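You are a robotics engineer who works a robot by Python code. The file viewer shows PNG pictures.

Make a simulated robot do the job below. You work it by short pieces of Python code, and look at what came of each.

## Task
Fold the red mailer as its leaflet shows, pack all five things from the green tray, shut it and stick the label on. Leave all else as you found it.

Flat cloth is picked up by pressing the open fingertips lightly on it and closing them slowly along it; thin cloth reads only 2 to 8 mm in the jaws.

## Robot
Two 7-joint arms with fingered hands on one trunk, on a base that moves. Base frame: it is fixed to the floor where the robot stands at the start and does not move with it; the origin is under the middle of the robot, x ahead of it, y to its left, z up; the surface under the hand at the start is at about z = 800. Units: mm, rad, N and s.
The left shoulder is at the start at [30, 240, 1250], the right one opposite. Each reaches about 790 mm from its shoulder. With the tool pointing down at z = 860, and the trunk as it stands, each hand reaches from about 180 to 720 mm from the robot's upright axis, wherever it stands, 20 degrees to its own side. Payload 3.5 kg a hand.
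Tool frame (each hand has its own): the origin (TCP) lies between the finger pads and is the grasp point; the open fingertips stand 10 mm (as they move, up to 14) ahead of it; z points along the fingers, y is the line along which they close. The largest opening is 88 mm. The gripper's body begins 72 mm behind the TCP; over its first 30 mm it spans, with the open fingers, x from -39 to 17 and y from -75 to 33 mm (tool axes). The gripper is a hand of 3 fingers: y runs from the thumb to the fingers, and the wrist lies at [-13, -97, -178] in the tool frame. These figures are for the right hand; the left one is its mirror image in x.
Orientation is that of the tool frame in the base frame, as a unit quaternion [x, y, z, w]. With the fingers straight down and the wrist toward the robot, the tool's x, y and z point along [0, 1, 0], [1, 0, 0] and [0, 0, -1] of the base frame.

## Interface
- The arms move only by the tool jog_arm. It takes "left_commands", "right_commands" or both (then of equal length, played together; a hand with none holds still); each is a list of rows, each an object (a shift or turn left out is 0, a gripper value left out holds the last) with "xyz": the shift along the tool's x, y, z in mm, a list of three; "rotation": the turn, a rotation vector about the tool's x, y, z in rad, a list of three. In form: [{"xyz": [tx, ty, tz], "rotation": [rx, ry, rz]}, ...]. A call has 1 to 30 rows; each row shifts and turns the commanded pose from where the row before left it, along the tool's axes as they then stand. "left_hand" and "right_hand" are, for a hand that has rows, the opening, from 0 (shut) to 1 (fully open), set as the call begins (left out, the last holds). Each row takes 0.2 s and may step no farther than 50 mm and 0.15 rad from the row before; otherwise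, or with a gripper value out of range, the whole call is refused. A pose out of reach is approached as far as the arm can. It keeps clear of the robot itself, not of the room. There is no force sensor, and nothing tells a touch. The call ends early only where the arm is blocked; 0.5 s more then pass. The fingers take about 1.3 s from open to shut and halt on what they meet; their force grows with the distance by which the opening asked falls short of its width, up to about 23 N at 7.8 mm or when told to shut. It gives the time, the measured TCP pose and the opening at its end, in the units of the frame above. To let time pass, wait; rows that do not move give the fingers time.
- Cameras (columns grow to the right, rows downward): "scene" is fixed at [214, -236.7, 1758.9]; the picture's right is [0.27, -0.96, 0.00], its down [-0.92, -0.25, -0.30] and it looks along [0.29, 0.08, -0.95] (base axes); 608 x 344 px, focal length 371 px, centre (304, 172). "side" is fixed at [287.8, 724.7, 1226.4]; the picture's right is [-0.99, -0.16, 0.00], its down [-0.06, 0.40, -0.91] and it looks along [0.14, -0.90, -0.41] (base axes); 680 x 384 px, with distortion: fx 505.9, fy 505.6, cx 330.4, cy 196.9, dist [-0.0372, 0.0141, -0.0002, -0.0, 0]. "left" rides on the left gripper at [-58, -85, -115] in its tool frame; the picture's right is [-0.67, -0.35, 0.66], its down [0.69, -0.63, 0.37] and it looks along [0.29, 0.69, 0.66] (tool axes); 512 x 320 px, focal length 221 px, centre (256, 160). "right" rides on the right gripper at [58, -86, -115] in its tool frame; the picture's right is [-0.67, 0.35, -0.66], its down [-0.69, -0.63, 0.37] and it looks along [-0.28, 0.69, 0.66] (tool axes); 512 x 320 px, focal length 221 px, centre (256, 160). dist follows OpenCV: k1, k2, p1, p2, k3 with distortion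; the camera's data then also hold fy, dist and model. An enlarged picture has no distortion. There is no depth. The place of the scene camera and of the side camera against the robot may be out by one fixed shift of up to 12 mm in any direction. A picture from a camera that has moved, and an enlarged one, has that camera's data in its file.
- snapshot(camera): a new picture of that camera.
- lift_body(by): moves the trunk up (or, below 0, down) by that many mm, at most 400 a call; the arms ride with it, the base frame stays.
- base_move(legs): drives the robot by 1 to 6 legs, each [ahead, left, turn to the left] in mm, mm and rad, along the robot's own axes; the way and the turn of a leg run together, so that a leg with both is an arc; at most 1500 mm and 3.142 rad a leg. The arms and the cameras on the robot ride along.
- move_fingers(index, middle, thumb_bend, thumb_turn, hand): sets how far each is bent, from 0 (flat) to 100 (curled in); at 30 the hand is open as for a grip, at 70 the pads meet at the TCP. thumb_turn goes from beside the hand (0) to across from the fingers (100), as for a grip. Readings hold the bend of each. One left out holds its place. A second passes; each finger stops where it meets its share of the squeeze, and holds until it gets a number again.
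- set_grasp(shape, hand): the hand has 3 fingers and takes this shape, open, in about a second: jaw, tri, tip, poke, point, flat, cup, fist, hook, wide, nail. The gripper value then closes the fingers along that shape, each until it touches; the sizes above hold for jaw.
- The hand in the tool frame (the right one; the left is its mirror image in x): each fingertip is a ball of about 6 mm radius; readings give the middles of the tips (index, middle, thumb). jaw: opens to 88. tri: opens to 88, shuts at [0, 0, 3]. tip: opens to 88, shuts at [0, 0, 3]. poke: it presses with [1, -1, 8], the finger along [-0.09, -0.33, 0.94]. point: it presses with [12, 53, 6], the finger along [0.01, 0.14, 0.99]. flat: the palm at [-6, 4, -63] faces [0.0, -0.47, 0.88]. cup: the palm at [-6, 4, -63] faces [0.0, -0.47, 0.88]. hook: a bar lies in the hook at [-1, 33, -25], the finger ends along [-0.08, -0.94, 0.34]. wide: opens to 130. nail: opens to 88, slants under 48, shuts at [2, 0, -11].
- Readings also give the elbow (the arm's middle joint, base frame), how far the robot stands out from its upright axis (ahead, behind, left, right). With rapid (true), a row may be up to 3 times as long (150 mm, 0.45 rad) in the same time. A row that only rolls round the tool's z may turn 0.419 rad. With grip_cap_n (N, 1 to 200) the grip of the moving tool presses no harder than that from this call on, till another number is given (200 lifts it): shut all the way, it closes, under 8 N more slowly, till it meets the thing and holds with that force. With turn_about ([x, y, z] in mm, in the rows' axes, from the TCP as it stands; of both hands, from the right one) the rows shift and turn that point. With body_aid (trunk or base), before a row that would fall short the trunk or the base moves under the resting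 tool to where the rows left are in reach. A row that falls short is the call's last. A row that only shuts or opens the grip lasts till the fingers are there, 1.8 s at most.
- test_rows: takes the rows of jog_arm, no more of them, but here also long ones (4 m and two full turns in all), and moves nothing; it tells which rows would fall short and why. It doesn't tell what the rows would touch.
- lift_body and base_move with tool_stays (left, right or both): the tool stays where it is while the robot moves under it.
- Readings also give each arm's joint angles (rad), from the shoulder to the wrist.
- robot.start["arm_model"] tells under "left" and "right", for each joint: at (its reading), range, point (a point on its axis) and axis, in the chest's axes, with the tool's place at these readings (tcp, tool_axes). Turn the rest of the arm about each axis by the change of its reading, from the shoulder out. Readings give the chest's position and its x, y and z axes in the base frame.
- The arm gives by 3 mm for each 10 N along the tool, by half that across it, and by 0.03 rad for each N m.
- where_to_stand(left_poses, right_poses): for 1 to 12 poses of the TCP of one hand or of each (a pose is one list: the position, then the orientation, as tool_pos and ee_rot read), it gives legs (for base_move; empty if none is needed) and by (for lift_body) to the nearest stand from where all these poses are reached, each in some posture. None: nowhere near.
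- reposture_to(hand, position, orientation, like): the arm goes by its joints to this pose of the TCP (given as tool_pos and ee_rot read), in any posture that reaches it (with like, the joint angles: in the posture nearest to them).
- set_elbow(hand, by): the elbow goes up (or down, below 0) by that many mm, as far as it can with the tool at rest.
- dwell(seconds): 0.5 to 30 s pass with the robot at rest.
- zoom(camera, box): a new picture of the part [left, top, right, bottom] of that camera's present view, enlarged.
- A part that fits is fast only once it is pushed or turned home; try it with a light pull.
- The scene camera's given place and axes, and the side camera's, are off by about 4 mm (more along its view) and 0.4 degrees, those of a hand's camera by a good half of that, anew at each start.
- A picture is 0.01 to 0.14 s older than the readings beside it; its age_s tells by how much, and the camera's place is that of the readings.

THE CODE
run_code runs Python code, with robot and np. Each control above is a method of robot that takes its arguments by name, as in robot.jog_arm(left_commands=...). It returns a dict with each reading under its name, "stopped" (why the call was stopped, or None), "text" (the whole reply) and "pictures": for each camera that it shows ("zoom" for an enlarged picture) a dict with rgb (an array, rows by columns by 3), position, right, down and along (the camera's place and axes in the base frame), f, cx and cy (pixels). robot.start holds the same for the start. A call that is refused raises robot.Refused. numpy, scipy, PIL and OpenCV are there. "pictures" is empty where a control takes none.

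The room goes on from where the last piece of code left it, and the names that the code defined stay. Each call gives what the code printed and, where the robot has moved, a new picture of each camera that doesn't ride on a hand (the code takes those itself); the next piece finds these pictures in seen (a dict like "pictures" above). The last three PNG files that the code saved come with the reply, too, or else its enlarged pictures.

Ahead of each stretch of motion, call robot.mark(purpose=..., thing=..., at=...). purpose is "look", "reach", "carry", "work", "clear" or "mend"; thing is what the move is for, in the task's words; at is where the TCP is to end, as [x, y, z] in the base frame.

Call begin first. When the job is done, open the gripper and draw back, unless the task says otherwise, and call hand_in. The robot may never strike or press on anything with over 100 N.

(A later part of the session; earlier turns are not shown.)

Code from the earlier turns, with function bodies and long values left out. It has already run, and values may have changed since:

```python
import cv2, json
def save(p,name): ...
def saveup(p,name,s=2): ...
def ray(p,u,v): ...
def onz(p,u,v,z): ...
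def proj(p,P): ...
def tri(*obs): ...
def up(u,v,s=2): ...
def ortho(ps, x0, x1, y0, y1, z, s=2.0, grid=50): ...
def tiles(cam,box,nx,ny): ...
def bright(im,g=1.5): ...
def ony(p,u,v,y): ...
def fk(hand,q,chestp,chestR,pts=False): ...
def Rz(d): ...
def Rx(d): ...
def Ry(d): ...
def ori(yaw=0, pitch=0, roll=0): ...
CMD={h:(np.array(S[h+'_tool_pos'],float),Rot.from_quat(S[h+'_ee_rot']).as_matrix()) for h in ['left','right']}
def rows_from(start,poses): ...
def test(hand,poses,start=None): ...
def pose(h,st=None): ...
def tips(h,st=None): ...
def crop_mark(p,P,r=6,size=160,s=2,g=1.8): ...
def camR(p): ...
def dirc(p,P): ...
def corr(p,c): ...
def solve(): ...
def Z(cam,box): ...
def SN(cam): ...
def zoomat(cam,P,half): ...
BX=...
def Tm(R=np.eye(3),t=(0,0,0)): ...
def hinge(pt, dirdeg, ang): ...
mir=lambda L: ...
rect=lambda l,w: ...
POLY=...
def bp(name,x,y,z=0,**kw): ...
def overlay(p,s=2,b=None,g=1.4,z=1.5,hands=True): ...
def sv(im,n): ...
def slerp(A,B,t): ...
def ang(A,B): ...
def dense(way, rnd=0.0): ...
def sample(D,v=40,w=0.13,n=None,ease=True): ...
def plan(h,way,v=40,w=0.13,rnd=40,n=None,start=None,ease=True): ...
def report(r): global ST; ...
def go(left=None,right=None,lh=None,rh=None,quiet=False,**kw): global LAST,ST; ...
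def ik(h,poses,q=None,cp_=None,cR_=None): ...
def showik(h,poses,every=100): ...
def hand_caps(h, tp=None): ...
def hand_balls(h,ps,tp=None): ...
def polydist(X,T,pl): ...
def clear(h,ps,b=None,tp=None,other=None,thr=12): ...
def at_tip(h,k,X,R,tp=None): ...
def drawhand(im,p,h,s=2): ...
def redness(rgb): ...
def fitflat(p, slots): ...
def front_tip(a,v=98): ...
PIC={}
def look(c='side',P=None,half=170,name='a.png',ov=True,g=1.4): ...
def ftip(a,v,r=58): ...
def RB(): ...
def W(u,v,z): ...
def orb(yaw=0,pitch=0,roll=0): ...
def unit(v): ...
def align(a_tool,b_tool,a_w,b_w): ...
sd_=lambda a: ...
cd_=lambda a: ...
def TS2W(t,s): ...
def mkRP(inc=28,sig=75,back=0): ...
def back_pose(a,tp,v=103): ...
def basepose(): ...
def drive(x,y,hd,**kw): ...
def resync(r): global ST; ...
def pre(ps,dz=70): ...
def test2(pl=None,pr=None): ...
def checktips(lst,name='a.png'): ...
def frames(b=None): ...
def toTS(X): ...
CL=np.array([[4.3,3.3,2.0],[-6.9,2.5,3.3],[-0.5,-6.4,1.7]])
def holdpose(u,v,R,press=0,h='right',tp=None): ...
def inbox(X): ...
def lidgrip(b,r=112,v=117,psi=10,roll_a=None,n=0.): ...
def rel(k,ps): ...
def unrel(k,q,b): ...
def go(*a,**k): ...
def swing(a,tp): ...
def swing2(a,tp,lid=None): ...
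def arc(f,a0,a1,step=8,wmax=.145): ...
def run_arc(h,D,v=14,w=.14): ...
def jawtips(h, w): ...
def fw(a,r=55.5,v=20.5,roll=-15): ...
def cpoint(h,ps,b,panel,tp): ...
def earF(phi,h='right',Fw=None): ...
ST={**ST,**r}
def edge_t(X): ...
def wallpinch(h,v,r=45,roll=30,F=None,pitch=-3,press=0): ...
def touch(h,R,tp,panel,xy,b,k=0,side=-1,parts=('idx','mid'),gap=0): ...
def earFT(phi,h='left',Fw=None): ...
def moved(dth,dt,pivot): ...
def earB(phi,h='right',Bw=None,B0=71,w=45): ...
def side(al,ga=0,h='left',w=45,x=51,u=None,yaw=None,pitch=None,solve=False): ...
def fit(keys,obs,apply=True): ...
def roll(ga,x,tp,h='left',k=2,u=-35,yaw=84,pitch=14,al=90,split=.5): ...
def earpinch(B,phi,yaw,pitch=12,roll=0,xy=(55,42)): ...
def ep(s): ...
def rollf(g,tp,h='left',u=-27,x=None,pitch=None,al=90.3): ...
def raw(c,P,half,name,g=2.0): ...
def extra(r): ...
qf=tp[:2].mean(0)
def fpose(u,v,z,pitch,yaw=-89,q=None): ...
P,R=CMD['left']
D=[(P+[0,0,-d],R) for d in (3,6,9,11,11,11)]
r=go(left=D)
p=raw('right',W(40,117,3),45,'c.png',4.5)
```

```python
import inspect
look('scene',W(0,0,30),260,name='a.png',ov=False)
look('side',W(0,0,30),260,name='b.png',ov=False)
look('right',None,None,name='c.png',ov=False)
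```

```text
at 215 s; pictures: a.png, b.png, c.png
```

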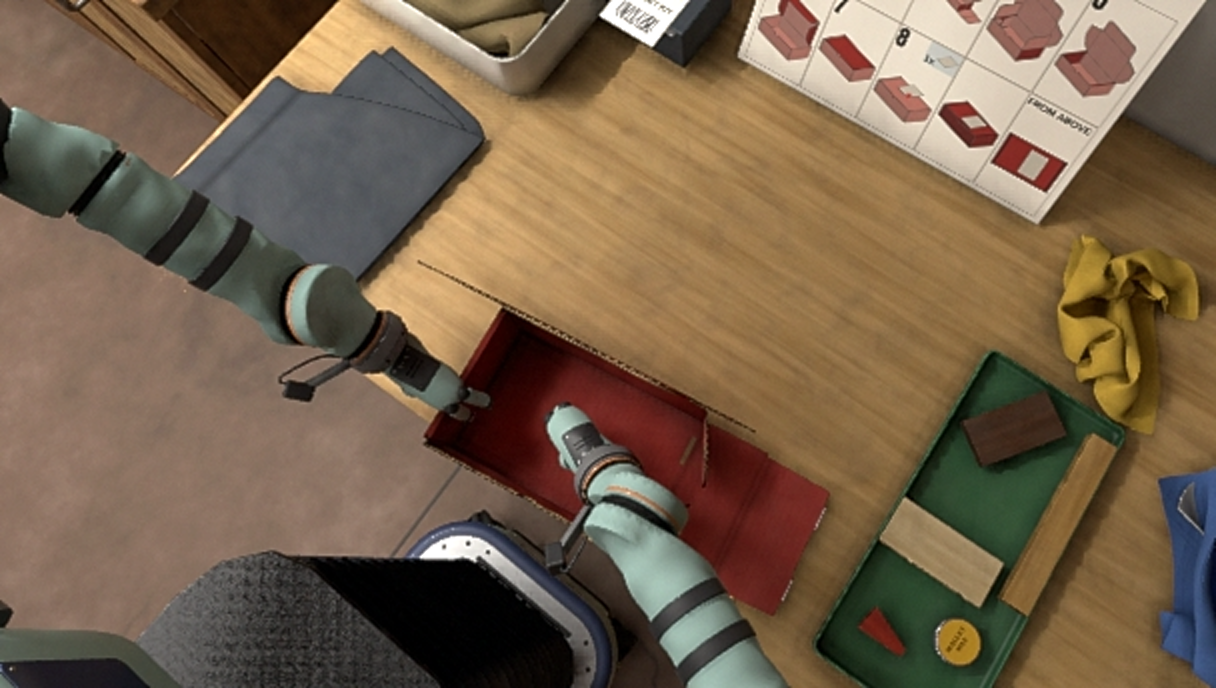

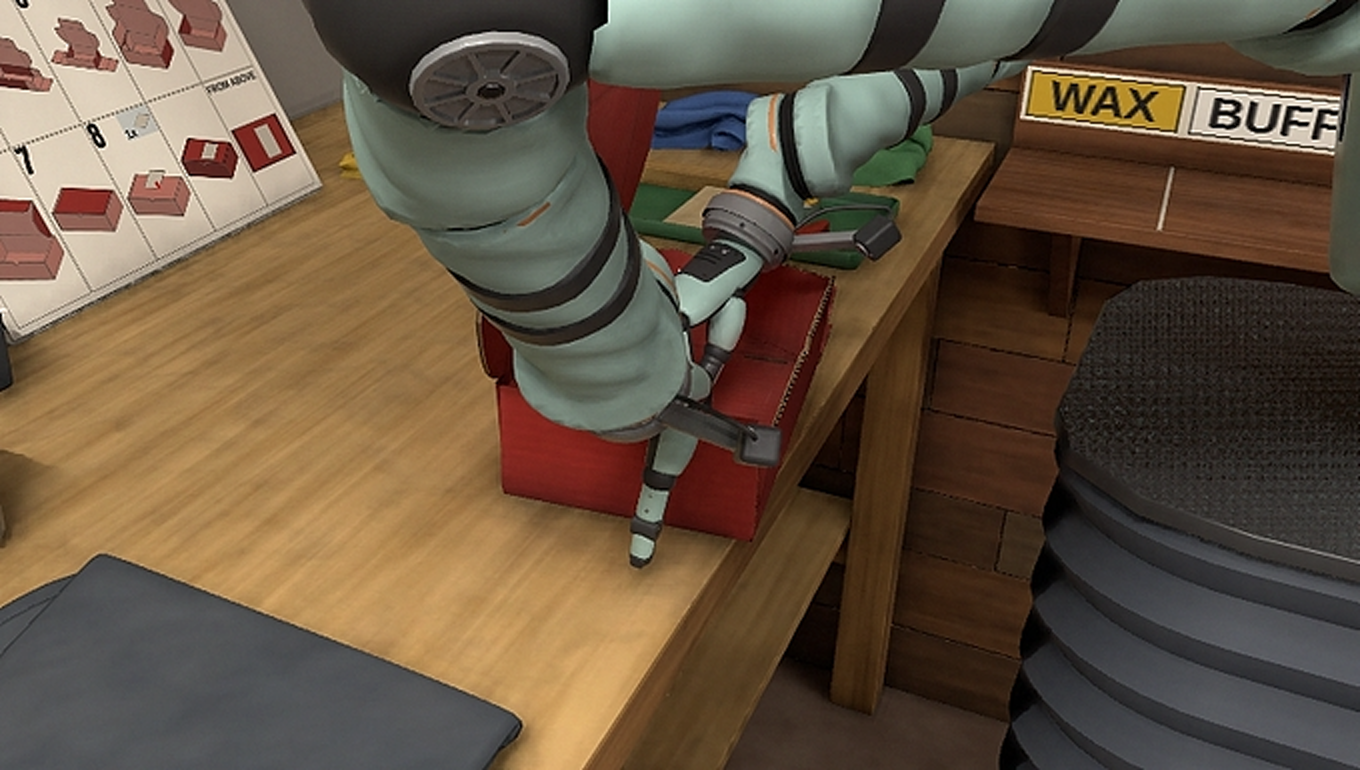

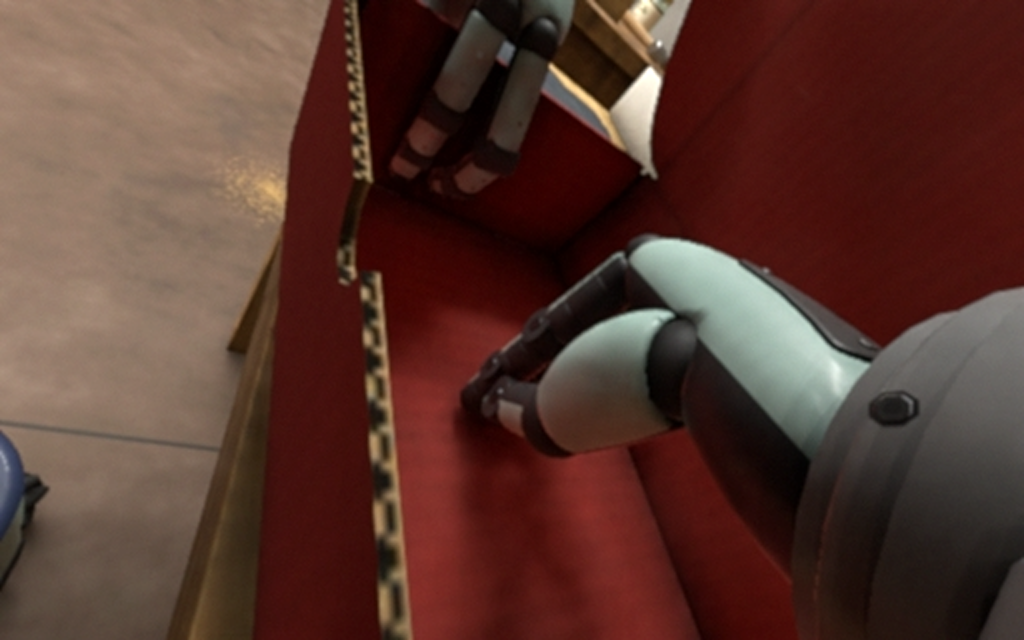

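```python
raw('right',W(0,117,5),75,'a.png',g=2.6)
raw('left',W(0,120,70),90,'b.png',g=2.0)
raw('scene',W(0,117,30),90,'c.png',g=2.4)
for h in('left','right'):
    print(h,[np.round(inbox(t),1).tolist() for t in tips(h)], np.round(inbox(pose(h)[0]),1), np.round(pose(h)[0]-CMD[h][0],1), ST[h+'_bend'])
```

```text
left [[-36.4, 113.4, 17.2], [-19.5, 112.3, 21.3], [-25.1, 175.9, 11.7]] [-30.1 122.4  20.5] [-0.1 -2.9  1.6] [67.0, 68.0, 19.0, 100.0]
right [[-15.5, 7.9, 11.8], [-3.9, 4.2, 9.8], [-8.9, 6.5, 12.5]] [-10.3   6.4  12.5] [-1.4  1.1  8.7] [72.0, 72.0, 75.0, 100.0]
at 215 s; pictures: a.png, b.png, c.png
```

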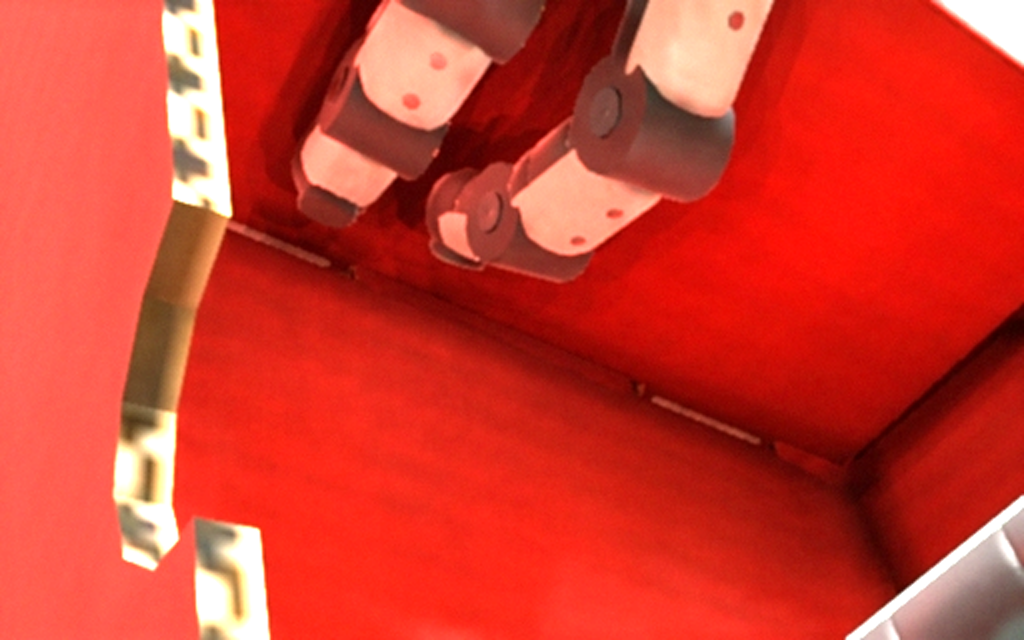

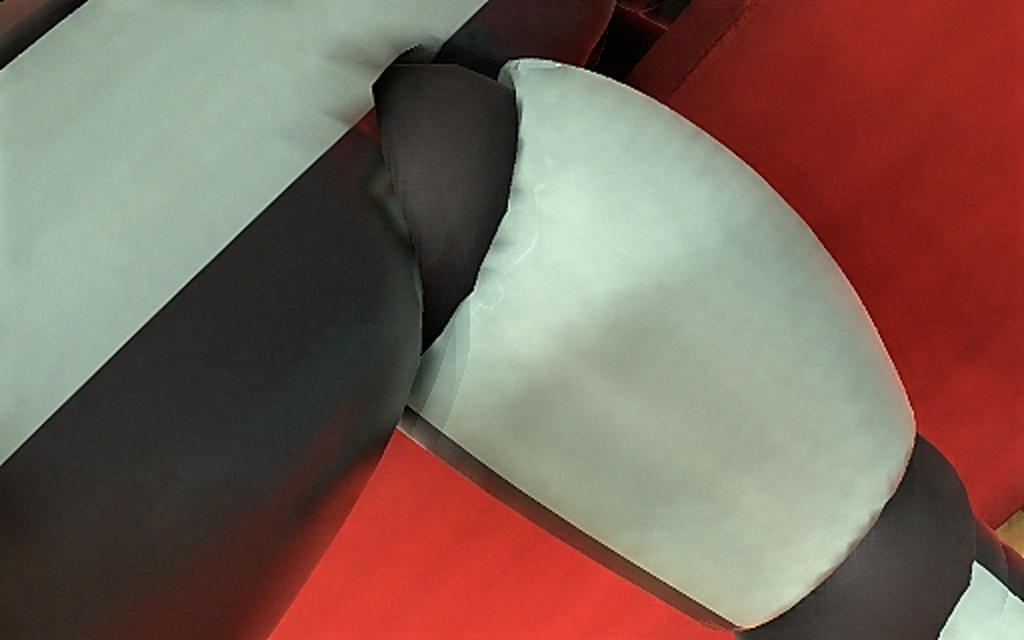

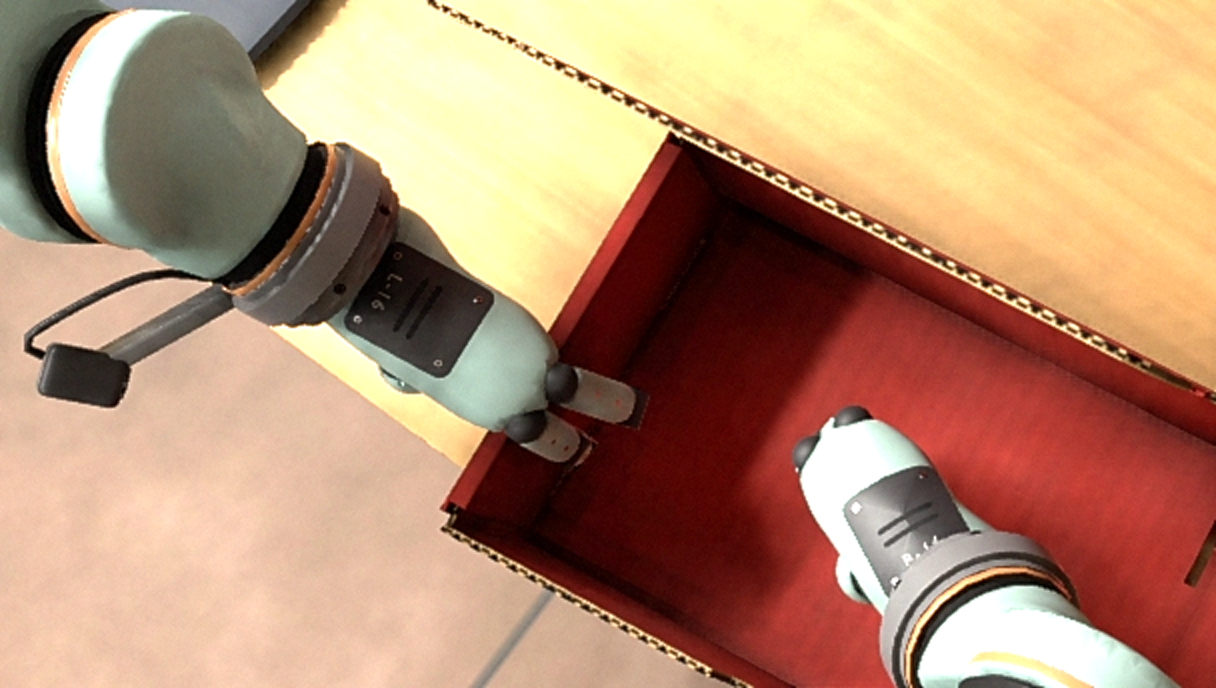

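```python
P,R=CMD['left']
tgt=(P+np.array([0,0,-11.]),R)
robot.mark(purpose='work',thing='left side wall of the mailer (press its top down)',at=np.round(tgt[0],0).tolist())
r=go(left=plan('left',[tgt],v=3)+[tgt])
extra(r)
print([np.round(inbox(t),1).tolist() for t in tips('left')])
raw('right',W(0,117,5),75,'a.png',g=2.6)
```

```text
left pos [303.3  63.8 813.4] err [-1.5 -4.7  5.5] rot [0.007, -0.004, -0.0] w 49.9 bend [67.0, 68.0, 38.0, 100.0] elbow [357.5, 389.4, 1177.1]
right pos [300.7 -52.2 812.5] err [-1.5  0.9  8.7] rot [0.007, -0.012, 0.007] w 0.1 bend [72.0, 72.0, 75.0, 100.0] elbow [33.4, -357.6, 1044.5]
t 216.7 chest [-76.4, 110.5, 1179.9]
[]
[[-37.5, 111.0, 11.3], [-19.3, 111.4, 13.9], [-25.2, 174.5, 5.3]]
at 217 s; pictures: scene, side, a.png
```

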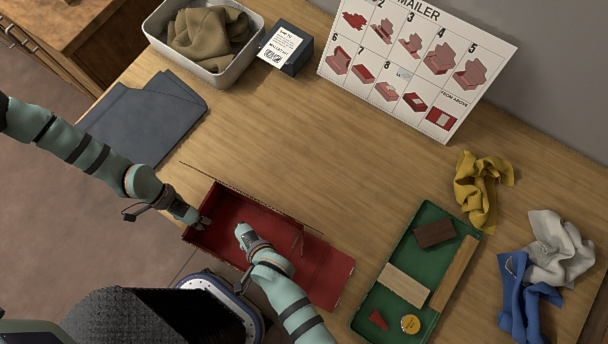

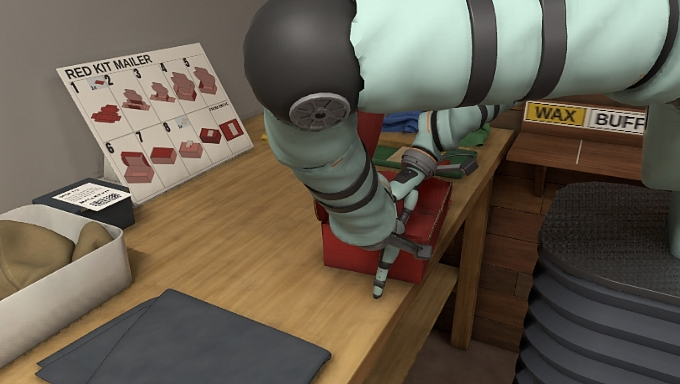

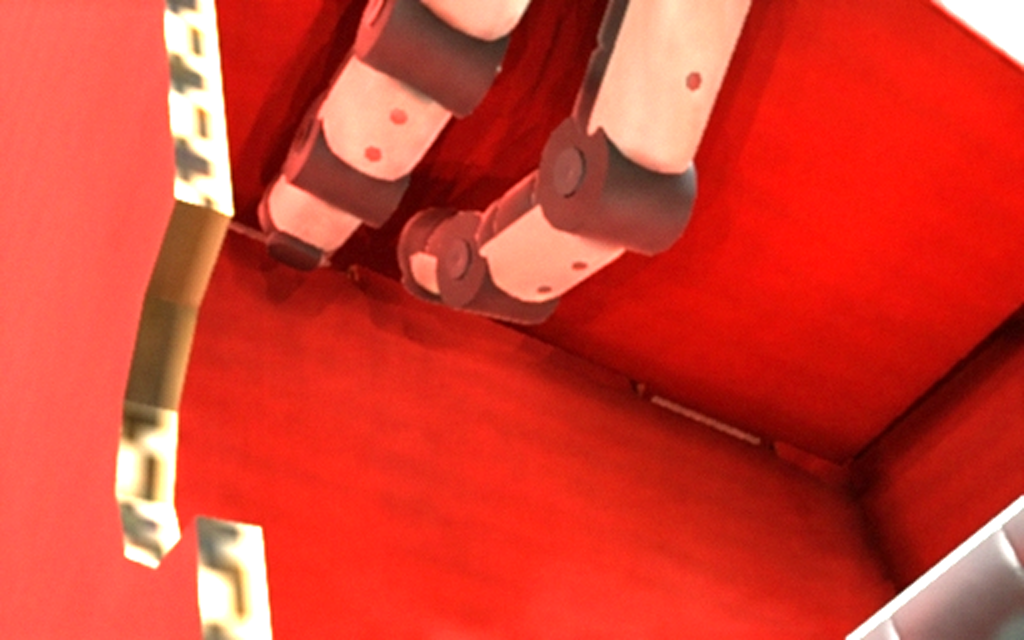

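```python
print(LAST['text']); print([k for k in LAST])
P,R=CMD['left']
e_v=RB()@np.array([0,1.,0])
t1=(P+np.array([0,0,12.])-e_v*4,R); t2=(P+np.array([0,0,24.])-e_v*14,R)
robot.mark(purpose='clear',thing='left side wall of the mailer',at=np.round(t2[0],0).tolist())
r=go(left=plan('left',[t1,t2],v=7,rnd=5))
extra(r)
print([np.round(inbox(t),1).tolist() for t in tips('left')])
raw('right',W(0,117,5),75,'a.png',g=2.6)
```

```text
time_s: 216.7
left_tool_pos: [303.3, 63.8, 813.4]
left_ee_rot: [0.992, -0.096, -0.007, 0.083]
left_width: 49.9
left_shape: fingers
left_bend: [67.0, 68.0, 38.0, 100.0]
left_fingertips: [[-6.5, 8.8, 3.6], [11.8, 9.0, 1.0], [6.5, -54.7, -1.0]]
left_joint angles: [1.438, 1.025, -2.014, 1.988, 0.033, -0.023, 1.176]
left_elbow: [357.5, 389.4, 1177.1]
right_tool_pos: [300.7, -52.2, 812.5]
right_ee_rot: [0.388, 0.915, 0.105, -0.029]
right_width: 0.1
right_shape: jaw
right_bend: [72.0, 72.0, 75.0, 100.0]
right_fingertips: [[5.0, -1.8, 1.1], [-6.6, 1.6, 1.5], [-1.1, 0.9, 0.0]]
right_joint angles: [0.956, 0.777, -1.281, 1.808, 1.264, -0.614, 0.255]
right_elbow: [33.4, -357.6, 1044.5]
left joints allow a turn about the tool's z of: [3.665, -2.618]
trunk travel left (down, up): [-255.0, 199.0]
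robot x, y, heading: [-78.7, 113.6, -0.381]
stands out: [449.0, 255.0, 496.0, 454.0]
chest position: [-76.4, 110.5, 1179.9]
chest axes: [[0.9236, -0.3685, -0.1057], [0.3707, 0.9288, 0.0005], [0.098, -0.0396, 0.9944]]
['stopped', 'text', 'time_s', 'left_tool_pos', 'left_ee_rot', 'left_width', 'left_shape', 'left_bend', 'left_fingertips', 'left_joint angles', 'left_elbow', 'right_tool_pos', 'right_ee_rot', 'right_width', 'right_shape', 'right_bend', 'right_fingertips', 'right_joint angles', 'right_elbow', "left joints allow a turn about the tool's z of", 'trunk travel left (down, up)', 'robot x, y, heading', 'stands out', 'chest position', 'chest axes', 'pictures']
left pos [302.4  54.8 832.8] err [0.4 0.  0.9] rot [-0.003, -0.001, -0.004] w 41.1 bend [72.0, 67.0, 17.0, 100.0] elbow [361.9, 383.7, 1191.7]
right pos [300.9 -52.  812.5] err [-1.3  1.1  8.7] rot [0.004, -0.01, 0.003] w 0.1 bend [72.0, 72.0, 75.0, 100.0] elbow [30.6, -358.9, 1041.0]
t 219.1 chest [-74.5, 111.2, 1179.8]
[]
[[-35.3, 109.5, 32.1], [-22.1, 101.6, 31.3], [-23.5, 163.5, 24.4]]
at 219 s; pictures: scene, side, a.png
```

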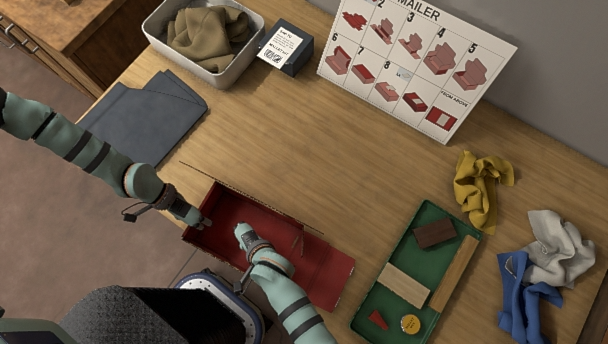

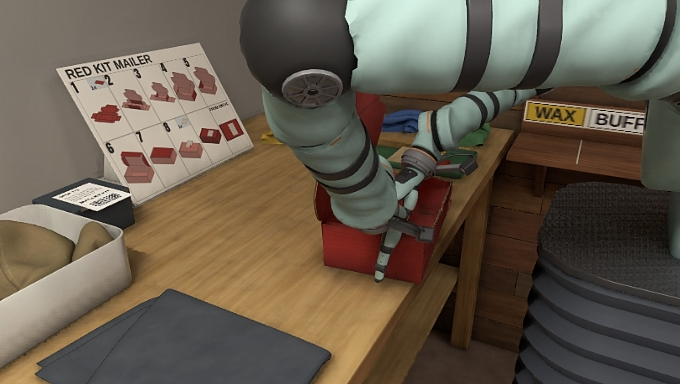

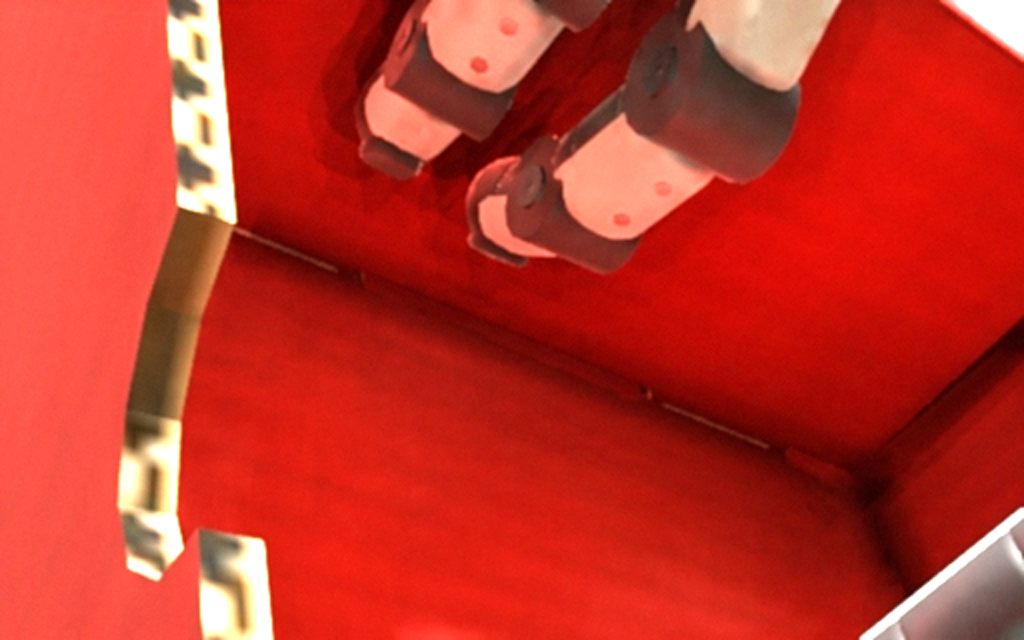

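```python
for k,v in POLY.items(): print(k,np.round(np.array(v),1).tolist())
print(CL,qf)
BX['F']=85.5;BX['oL']=90
look('scene',W(0,0,30),170,name='a.png',ov=True,g=1.8)
raw('scene',W(0,-135,40),80,'b.png',g=2.2)
```

```text
base [[-76.5, -122.7], [76.5, -122.7], [76.5, 122.7], [-76.5, 122.7]]
F [[0.0, -120.3], [73.0, -120.3], [73.0, 120.3], [0.0, 120.3]]
B [[0.0, -120.3], [73.0, -120.3], [73.0, 120.3], [0.0, 120.3]]
lid [[0.0, -112.5], [150.0, -112.5], [150.0, 112.5], [0.0, 112.5]]
tuck [[0.0, -107.5], [48.0, -107.5], [62.0, -102.0], [67.0, -88.0], [67.0, 88.0], [62.0, 102.0], [48.0, 107.5], [0.0, 107.5]]
flL [[0, -2], [16, -6], [32, -17], [46, -34], [63, -64], [63, -120], [0, -143]]
flR [[0, 2], [16, 6], [32, 17], [46, 34], [63, 64], [63, 120], [0, 143]]
eBL [[0, -3], [68, -3], [72, -7], [72, -54], [47, -67], [0, -71]]
eBR [[0, 3], [68, 3], [72, 7], [72, 54], [47, 67], [0, 71]]
eFL [[0, 3], [68, 3], [72, 7], [72, 54], [47, 67], [0, 71]]
eFR [[0, -3], [68, -3], [72, -7], [72, -54], [47, -67], [0, -71]]
oL [[0.0, -77.5], [74.0, -77.5], [74.0, 77.5], [0.0, 77.5]]
sL [[0.0, -73.5], [6.0, -73.5], [6.0, 73.5], [0.0, 73.5]]
iL [[0.0, -73.5], [71.0, -70.5], [71.0, 70.5], [0.0, 73.5]]
oR [[0.0, -77.5], [74.0, -77.5], [74.0, 77.5], [0.0, 77.5]]
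sR [[0.0, -73.5], [6.0, -73.5], [6.0, 73.5], [0.0, 73.5]]
iR [[0.0, -73.5], [71.0, -70.5], [71.0, 70.5], [0.0, 73.5]]
[[ 4.3  3.3  2. ]
 [-6.9  2.5  3.3]
 [-0.5 -6.4  1.7]] [2.6 9.2 3. ]
at 219 s; pictures: a.png, b.png
```

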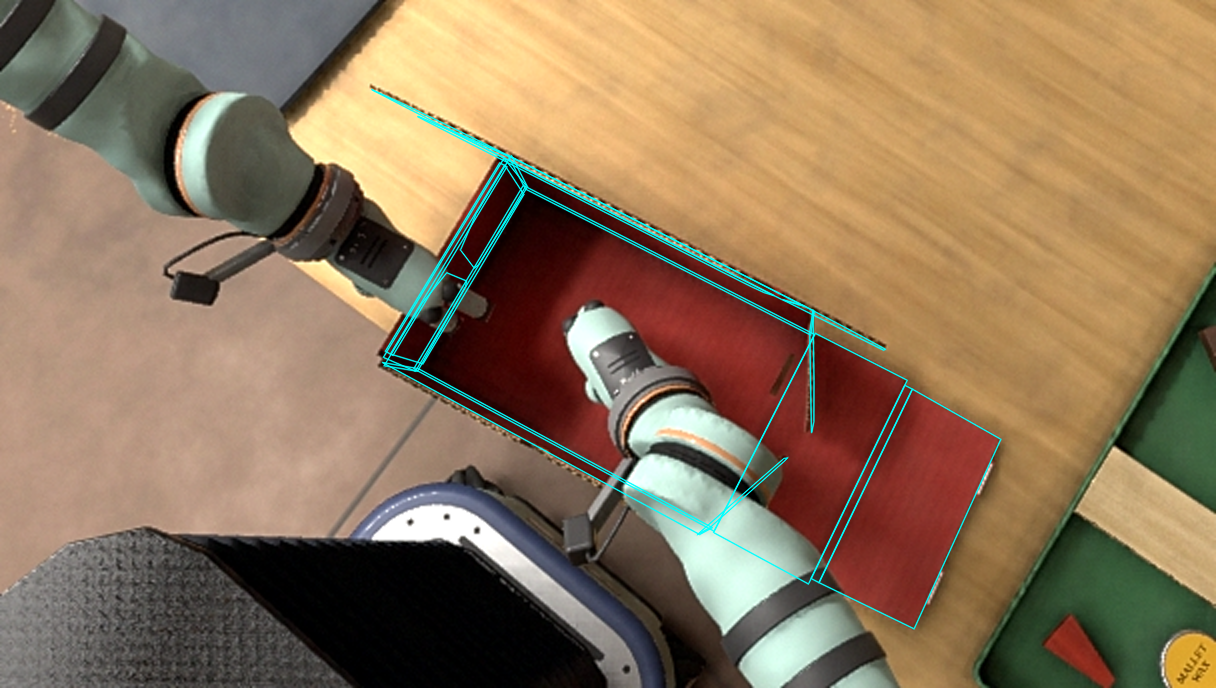

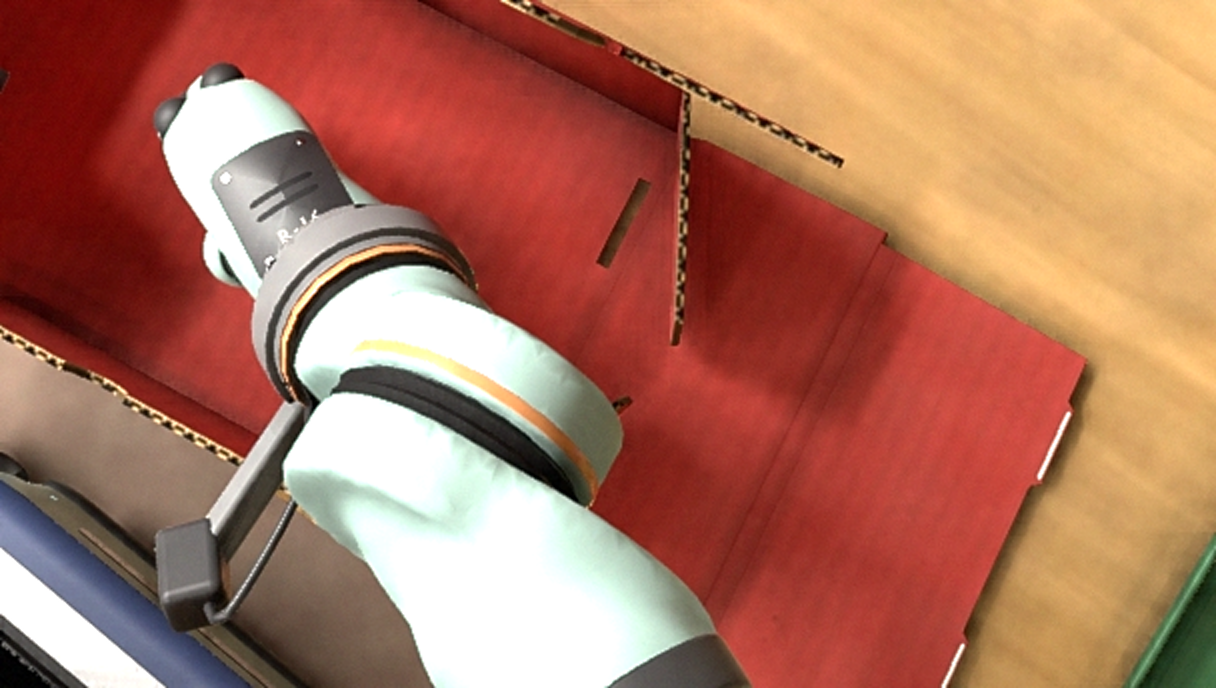

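```python
raw('scene',W(10,-140,45),36,'a.png',g=2.0)
raw('scene',W(-75,70,70),60,'b.png',g=2.0)
raw('side',W(0,0,70),130,'c.png',g=1.8)
```

```text
at 219 s; pictures: a.png, b.png, c.png
```

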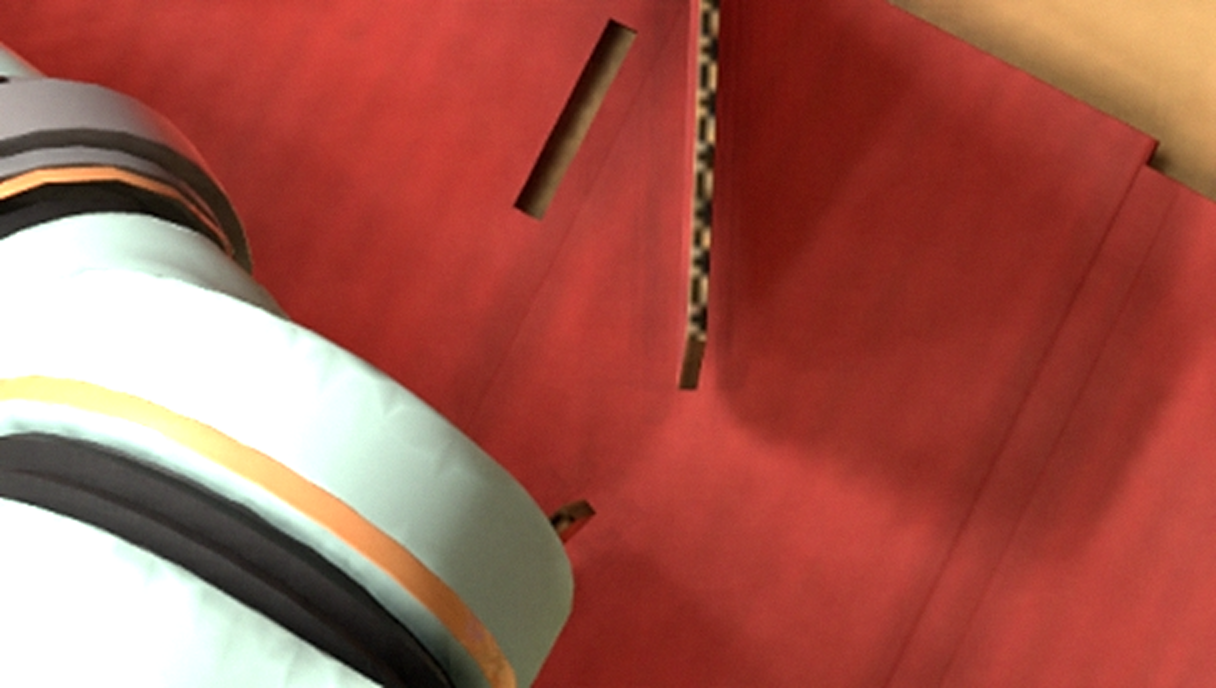

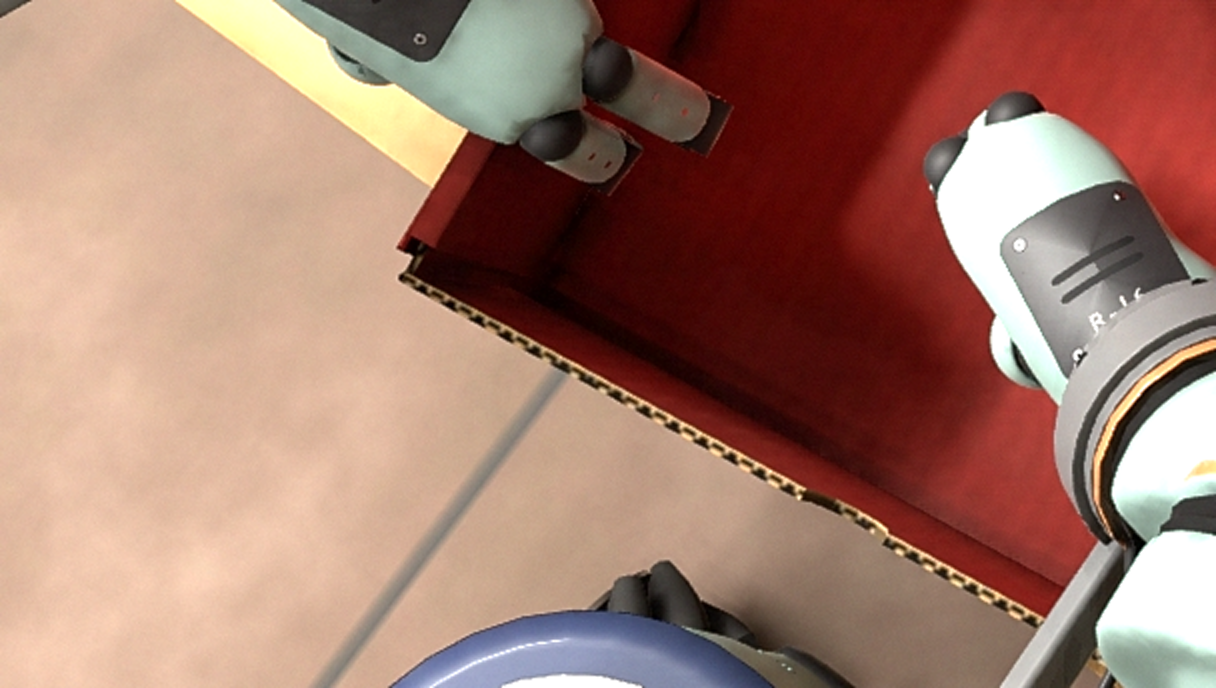

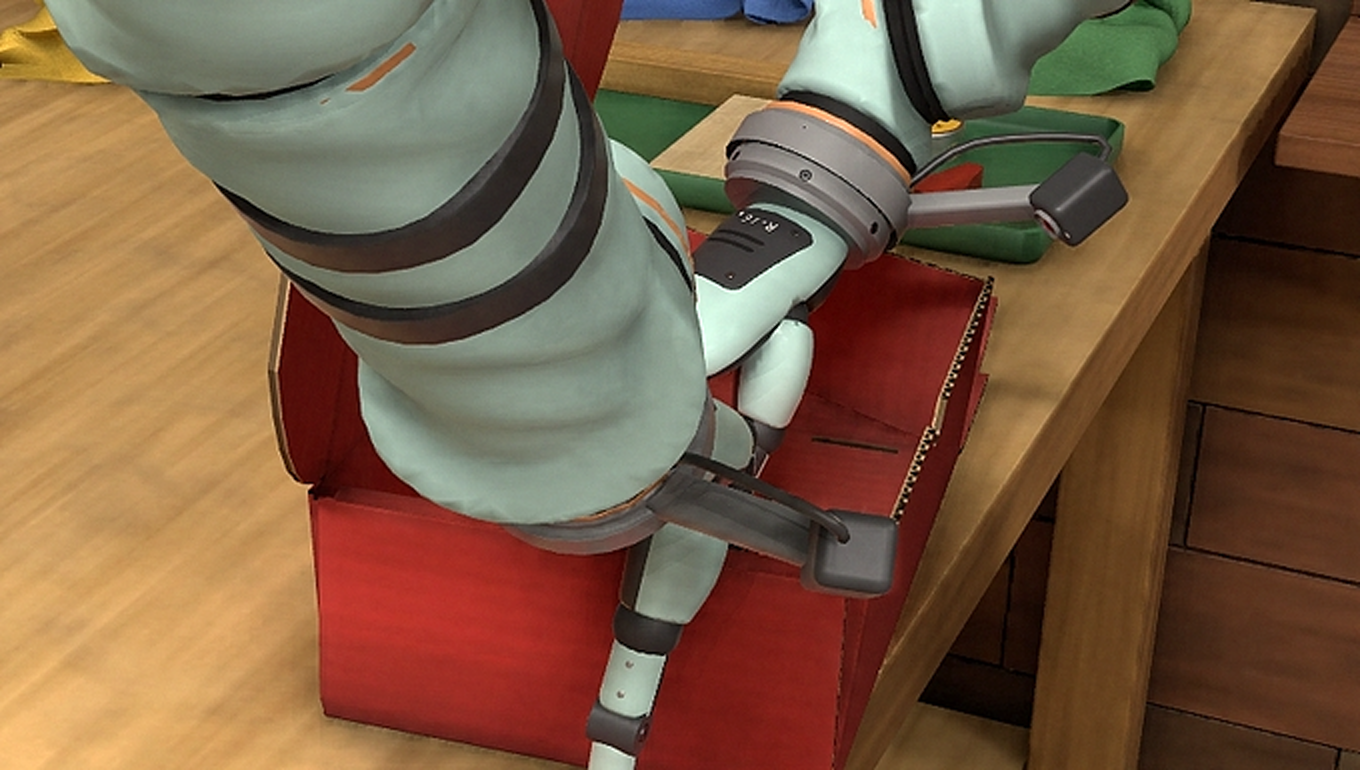

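```python
old=dict(BX)
obs=[('a','eBR',(72,54,0),(696,340)),('a','eBR',(72,7,0),(689,387)),('a','eFR',(72,-54,0),(588,507)),
('a','base',(40.7+17,-117),(624,24)),('a','base',(40.7-17,-117),(527,213)),('a','oR',(74,77.5),(1157,142)),
('b','F',(73,-120.3,0),(402,277)),('b','oL',(74,77.5,-1.5),(398,246)),
('c','F',(73,120.3,0),(991,278)),('c','oL',(74,-77.5,-1.5),(309,497)),('c','oL',(0,-77.5,-1.5),(324,715)),('c','B',(73,120.3,0),(316,487))]
fit(['x','y','th','F','B','eBR','eFR'],obs,apply=False)
fit(['F','B','eBR','eFR'],obs,apply=False)
for k,pan,q in(('a','eBR',(72,54,0)),('a','eFR',(72,-54,0))):pass
p=PIC['a']
for uv,z in(((696,340),860),((689,387),811),((588,507),860),((624,24),803),((527,213),803),((1157,142),803)): print(uv,np.round(inbox(onz(p,*up(*uv),z)),1))
p=PIC['b']
for uv,z in(((402,277),874),((398,246),876),((1040,622),874)): print(uv,np.round(inbox(onz(p,*up(*uv),z)),1))
```

```text
{'x': 309.7, 'y': -59.9, 'th': -0.2019, 'F': 84.9, 'B': 86.5, 'eBR': 64.9, 'eFR': 68.7} res mm [0.3 0.  2.3 1.4 0.6 0.6 0.5 0.7 0.5 3.5 0.6 2.1]
{'F': 84.9, 'B': 86.3, 'eBR': 65.2, 'eFR': 68.9} res mm [0.4 0.2 2.2 1.5 0.9 0.2 0.8 1.  0.4 3.7 0.8 1.9]
(696, 340) [  15.  -150.3   60. ]
(689, 387) [  12.1 -150.3   11. ]
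(588, 507) [ -12.4 -147.2   60. ]
(624, 24) [  56.4 -116.3    3. ]
(527, 213) [  24.4 -116.3    3. ]
(1157, 142) [  77.5 -196.8    3. ]
(402, 277) [-83.5 121.   74. ]
(398, 246) [-77.7 125.1  76. ]
(1040, 622) [-83.2 -51.2  74. ]
at 219 s; pictures: none, as the robot has not moved
```

```python
BX.update(x=309.7,y=-59.9,th=-0.2019,F=85,B=86.4,eBR=65,eFR=68.7,oL=90)
piv=pose('right')[0].copy();piv[2]=800
def corners(b):
    return {k:round(float(edge_t(bp(p,x,y,0,**b))),1) for k,(p,x,y) in dict(flap=('iR',71,-70.5),FR=('base',-76.5,-122.7),FL=('base',-76.5,122.7),scoop=('iR',51,-58)).items()}
print(corners({}))
for dth,dt in((-13,0),(-13.5,0),(-12,-5),(-11,-10)):
    f,nb=moved(dth,dt,piv);print(dth,dt,corners(nb),np.round(toTS(bp('iR',76,70.5,0,**nb)),0))
print(np.round(inbox(pose('left')[0]),1))
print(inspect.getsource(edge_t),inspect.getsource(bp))
```

```text
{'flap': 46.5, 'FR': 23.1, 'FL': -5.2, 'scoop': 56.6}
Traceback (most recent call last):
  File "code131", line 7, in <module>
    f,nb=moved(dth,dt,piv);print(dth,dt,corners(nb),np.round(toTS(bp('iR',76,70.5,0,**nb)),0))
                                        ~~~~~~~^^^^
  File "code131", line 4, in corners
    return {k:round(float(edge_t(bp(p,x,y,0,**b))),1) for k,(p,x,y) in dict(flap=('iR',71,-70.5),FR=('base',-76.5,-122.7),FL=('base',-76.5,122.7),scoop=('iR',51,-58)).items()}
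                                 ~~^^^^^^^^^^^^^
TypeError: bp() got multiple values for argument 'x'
at 219 s; pictures: none, as the robot has not moved
```

```python
def bq(panel,xyz,b=None): return (frames({**BX,**(b or {})})[panel]@np.r_[xyz,1.])[:3]
def corners(b):
    return {k:round(float(edge_t(bq(p,(x,y,0),b))),1) for k,(p,x,y) in dict(flap=('iR',71,-70.5),FR=('base',-76.5,-122.7),FL=('base',-76.5,122.7),scoop=('iR',51,-58)).items()}
print(corners({}))
for dth,dt in((-13,0),(-15,0),(-13,-9),(-11,-19)):
    f,nb=moved(dth,dt,piv);print(dth,dt,corners(nb),np.round(toTS(bq('iR',(76,70.5,0),nb)),0))
print(np.round(inbox(pose('left')[0]),1))
p=SN('scene');p=zoomat('scene',W(-60,-200,0),150)
im=cv2.resize(bright(p['rgb'],1.5),None,fx=2,fy=2,interpolation=cv2.INTER_CUBIC)
for s in range(-420,300,20):
    X=np.r_[TS2W(228,s)[:2],800];uv=proj(p,X)[0]*2+.5;cv2.circle(im,(int(uv[0]),int(uv[1])),2,(0,255,255),-1)
sv(im,'a.png')
```

```text
{'flap': 46.5, 'FR': 23.1, 'FL': -5.2, 'scoop': 56.6}
-13 0 {'flap': -16.9, 'FR': -6.1, 'FL': 21.1, 'scoop': -2.2} [ 351. -247.  801.]
-15 0 {'flap': -26.3, 'FR': -10.2, 'FL': 25.5, 'scoop': -11.0} [ 341. -249.  801.]
-13 -9 {'flap': -25.9, 'FR': -15.1, 'FL': 12.1, 'scoop': -11.2} [ 342. -247.  801.]
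-11 -19 {'flap': -26.3, 'FR': -20.8, 'FL': -2.1, 'scoop': -12.3} [ 342. -245.  801.]
[-30.2 110.9  32.8]
at 219 s; pictures: a.png
```

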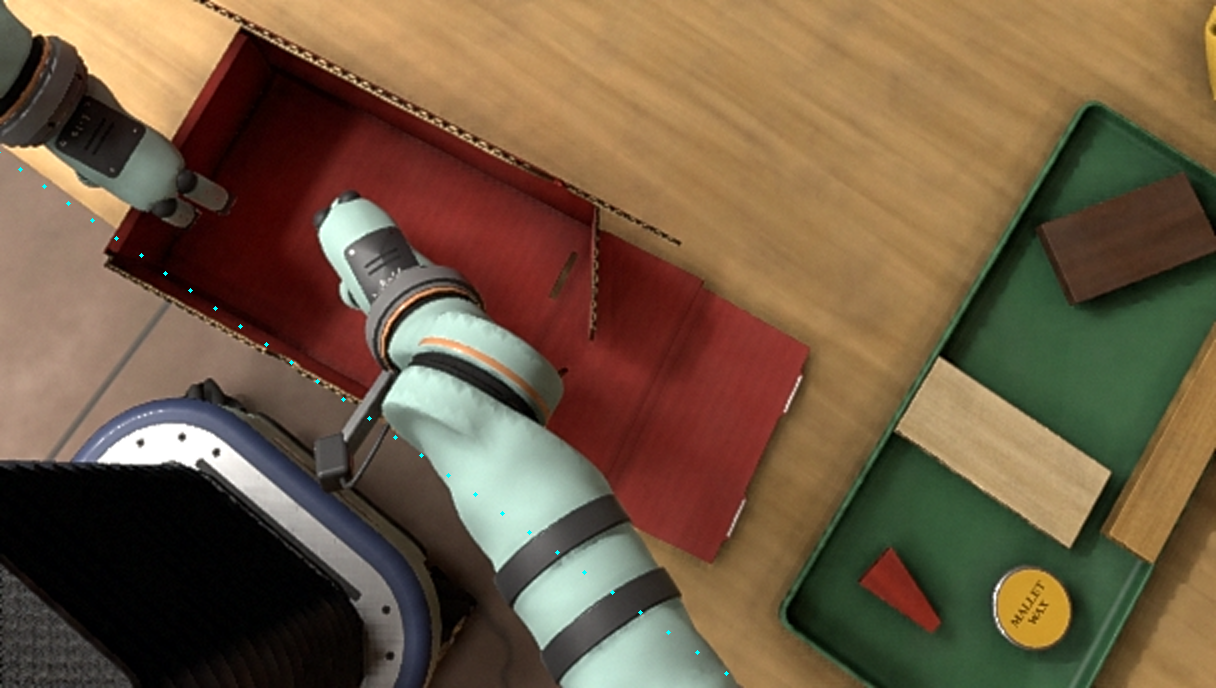

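```python
Rl=CMD['left'][1]
lp=(W(-30,119,44),Rl)
Pr,Rr=CMD['right'];rp=(Pr+np.array([0,0,6.]),Rr)
robot.mark(purpose='reach',thing='left wall of the mailer',at=np.round(lp[0],0).tolist())
r=go(left=plan('left',[lp],v=4)+[lp]*3,right=plan('right',[rp],v=2),lh=0.0)
extra(r)
print([np.round(inbox(t),1).tolist() for t in tips('left')])
```

```text
left pos [304.9  60.7 843.7] err [ 0.7 -2.  -0.3] rot [-0.001, -0.001, -0.004] w 2.3 bend [69.0, 70.0, 65.0, 100.0] elbow [358.0, 391.7, 1204.7]
right pos [300.2 -54.3 813.8] err [-2.  -1.2  4. ] rot [0.001, -0.004, 0.004] w 0.1 bend [72.0, 72.0, 75.0, 100.0] elbow [37.5, -355.2, 1045.4]
t 221.2 chest [-73.8, 109.9, 1178.9]
[]
[[-33.8, 112.2, 40.4], [-19.5, 112.0, 41.4], [-28.2, 128.7, 39.0]]
at 221 s; pictures: scene, side
```

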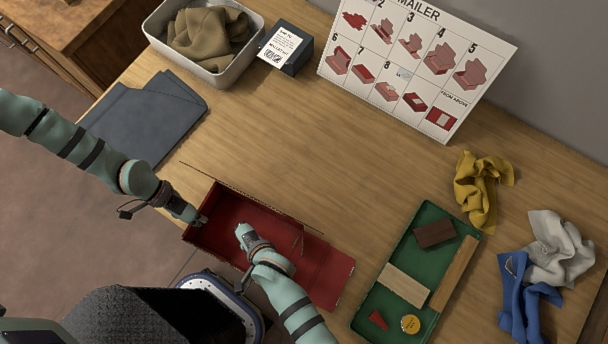

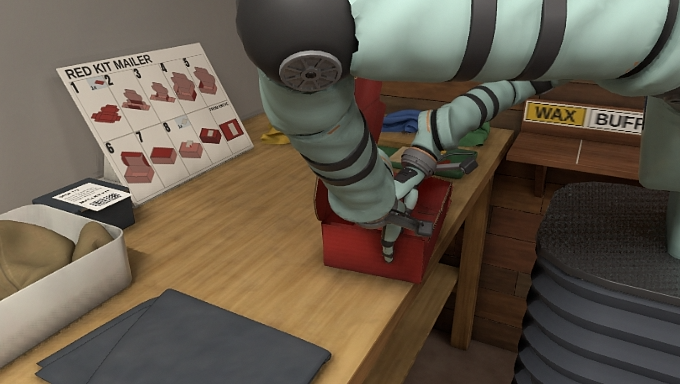

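```python
piv=pose('right')[0].copy();piv[2]=800
L0=(np.r_[pose('left')[0][:2],CMD['left'][0][2]],CMD['left'][1])
R0_=(np.r_[pose('right')[0][:2],CMD['right'][0][2]+1.5],CMD['right'][1])
fr=np.cumsum([.4,.8,1,1,1,.8,.4]);fr/=fr[-1]
pl=[];pr=[]
for a in fr:
    f,nb=moved(-15.5*a,0,piv);pl.append(f(L0));pr.append(f(R0_))
print(test2(pl,pr))
robot.mark(purpose='work',thing='mailer (turn it so the right flap overhangs)',at=np.round(pl[-1][0],0).tolist())
r=go(left=pl,right=pr);extra(r)
BX.update({k:float(v) for k,v in nb.items()})
look('scene',W(0,-60,30),170,name='a.png',ov=True,g=1.6)
```

```text
every row is in reach
left pos [336.1  54.5 842.9] err [ 0.6 -0.8 -1.1] rot [0.0, 0.002, 0.001] w 0.5 bend [70.0, 71.0, 63.0, 100.0] elbow [366.6, 355.9, 1213.3]
right pos [297.4 -55.6 813.3] err [-2.8 -1.3  2. ] rot [-0.003, -0.001, 0.004] w 0.1 bend [72.0, 72.0, 75.0, 100.0] elbow [4.1, -347.5, 1003.6]
t 222.9 chest [-73.7, 109.9, 1177.2]
[]
at 223 s; pictures: scene, side, a.png
```

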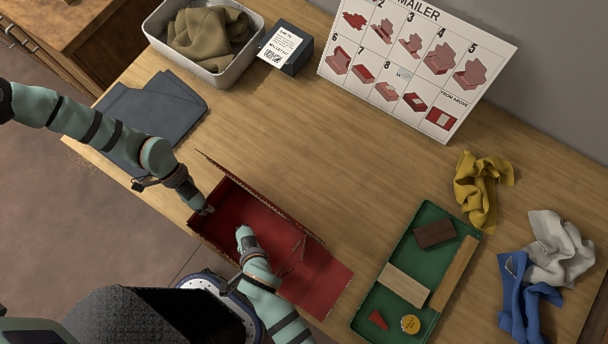

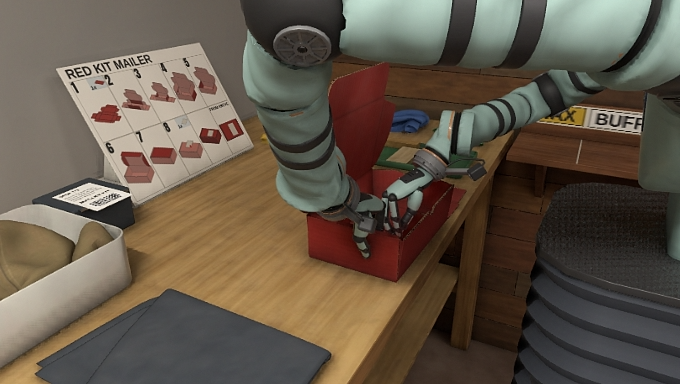

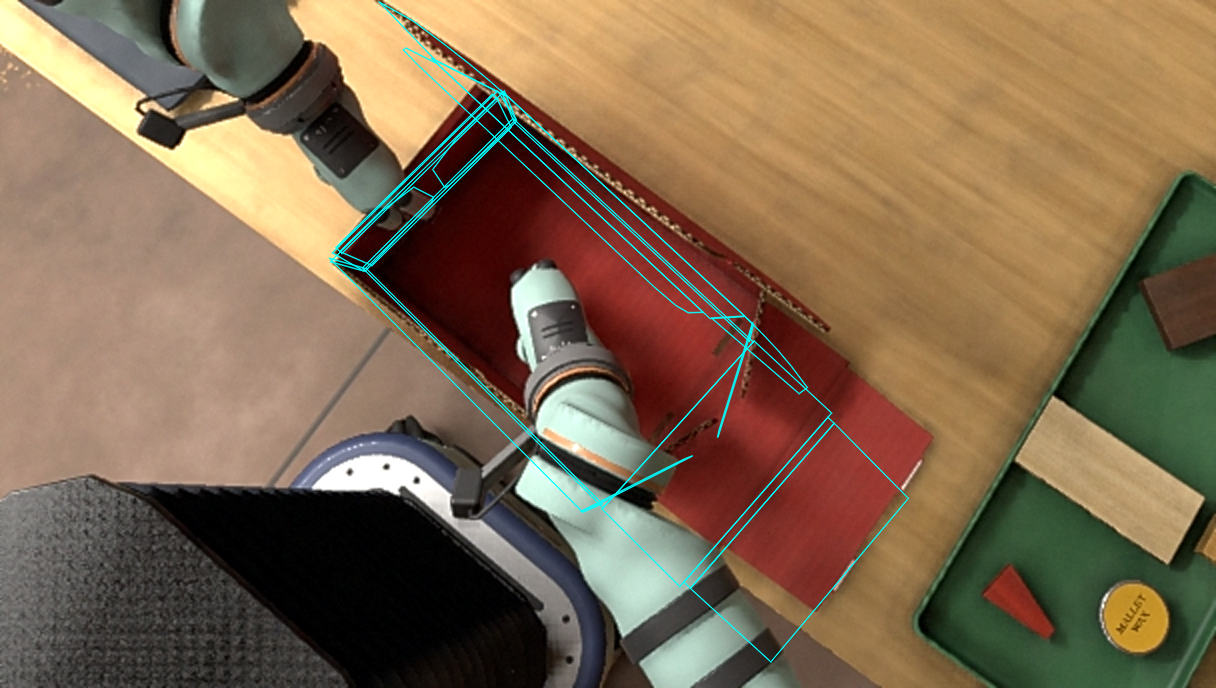

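```python
raw('scene',W(10,-150,0),110,'a.png',g=1.8)
raw('scene',W(10,90,50),90,'b.png',g=1.8)
raw('side',W(0,40,50),150,'c.png',g=1.6)
```

```text
at 223 s; pictures: a.png, b.png, c.png
```

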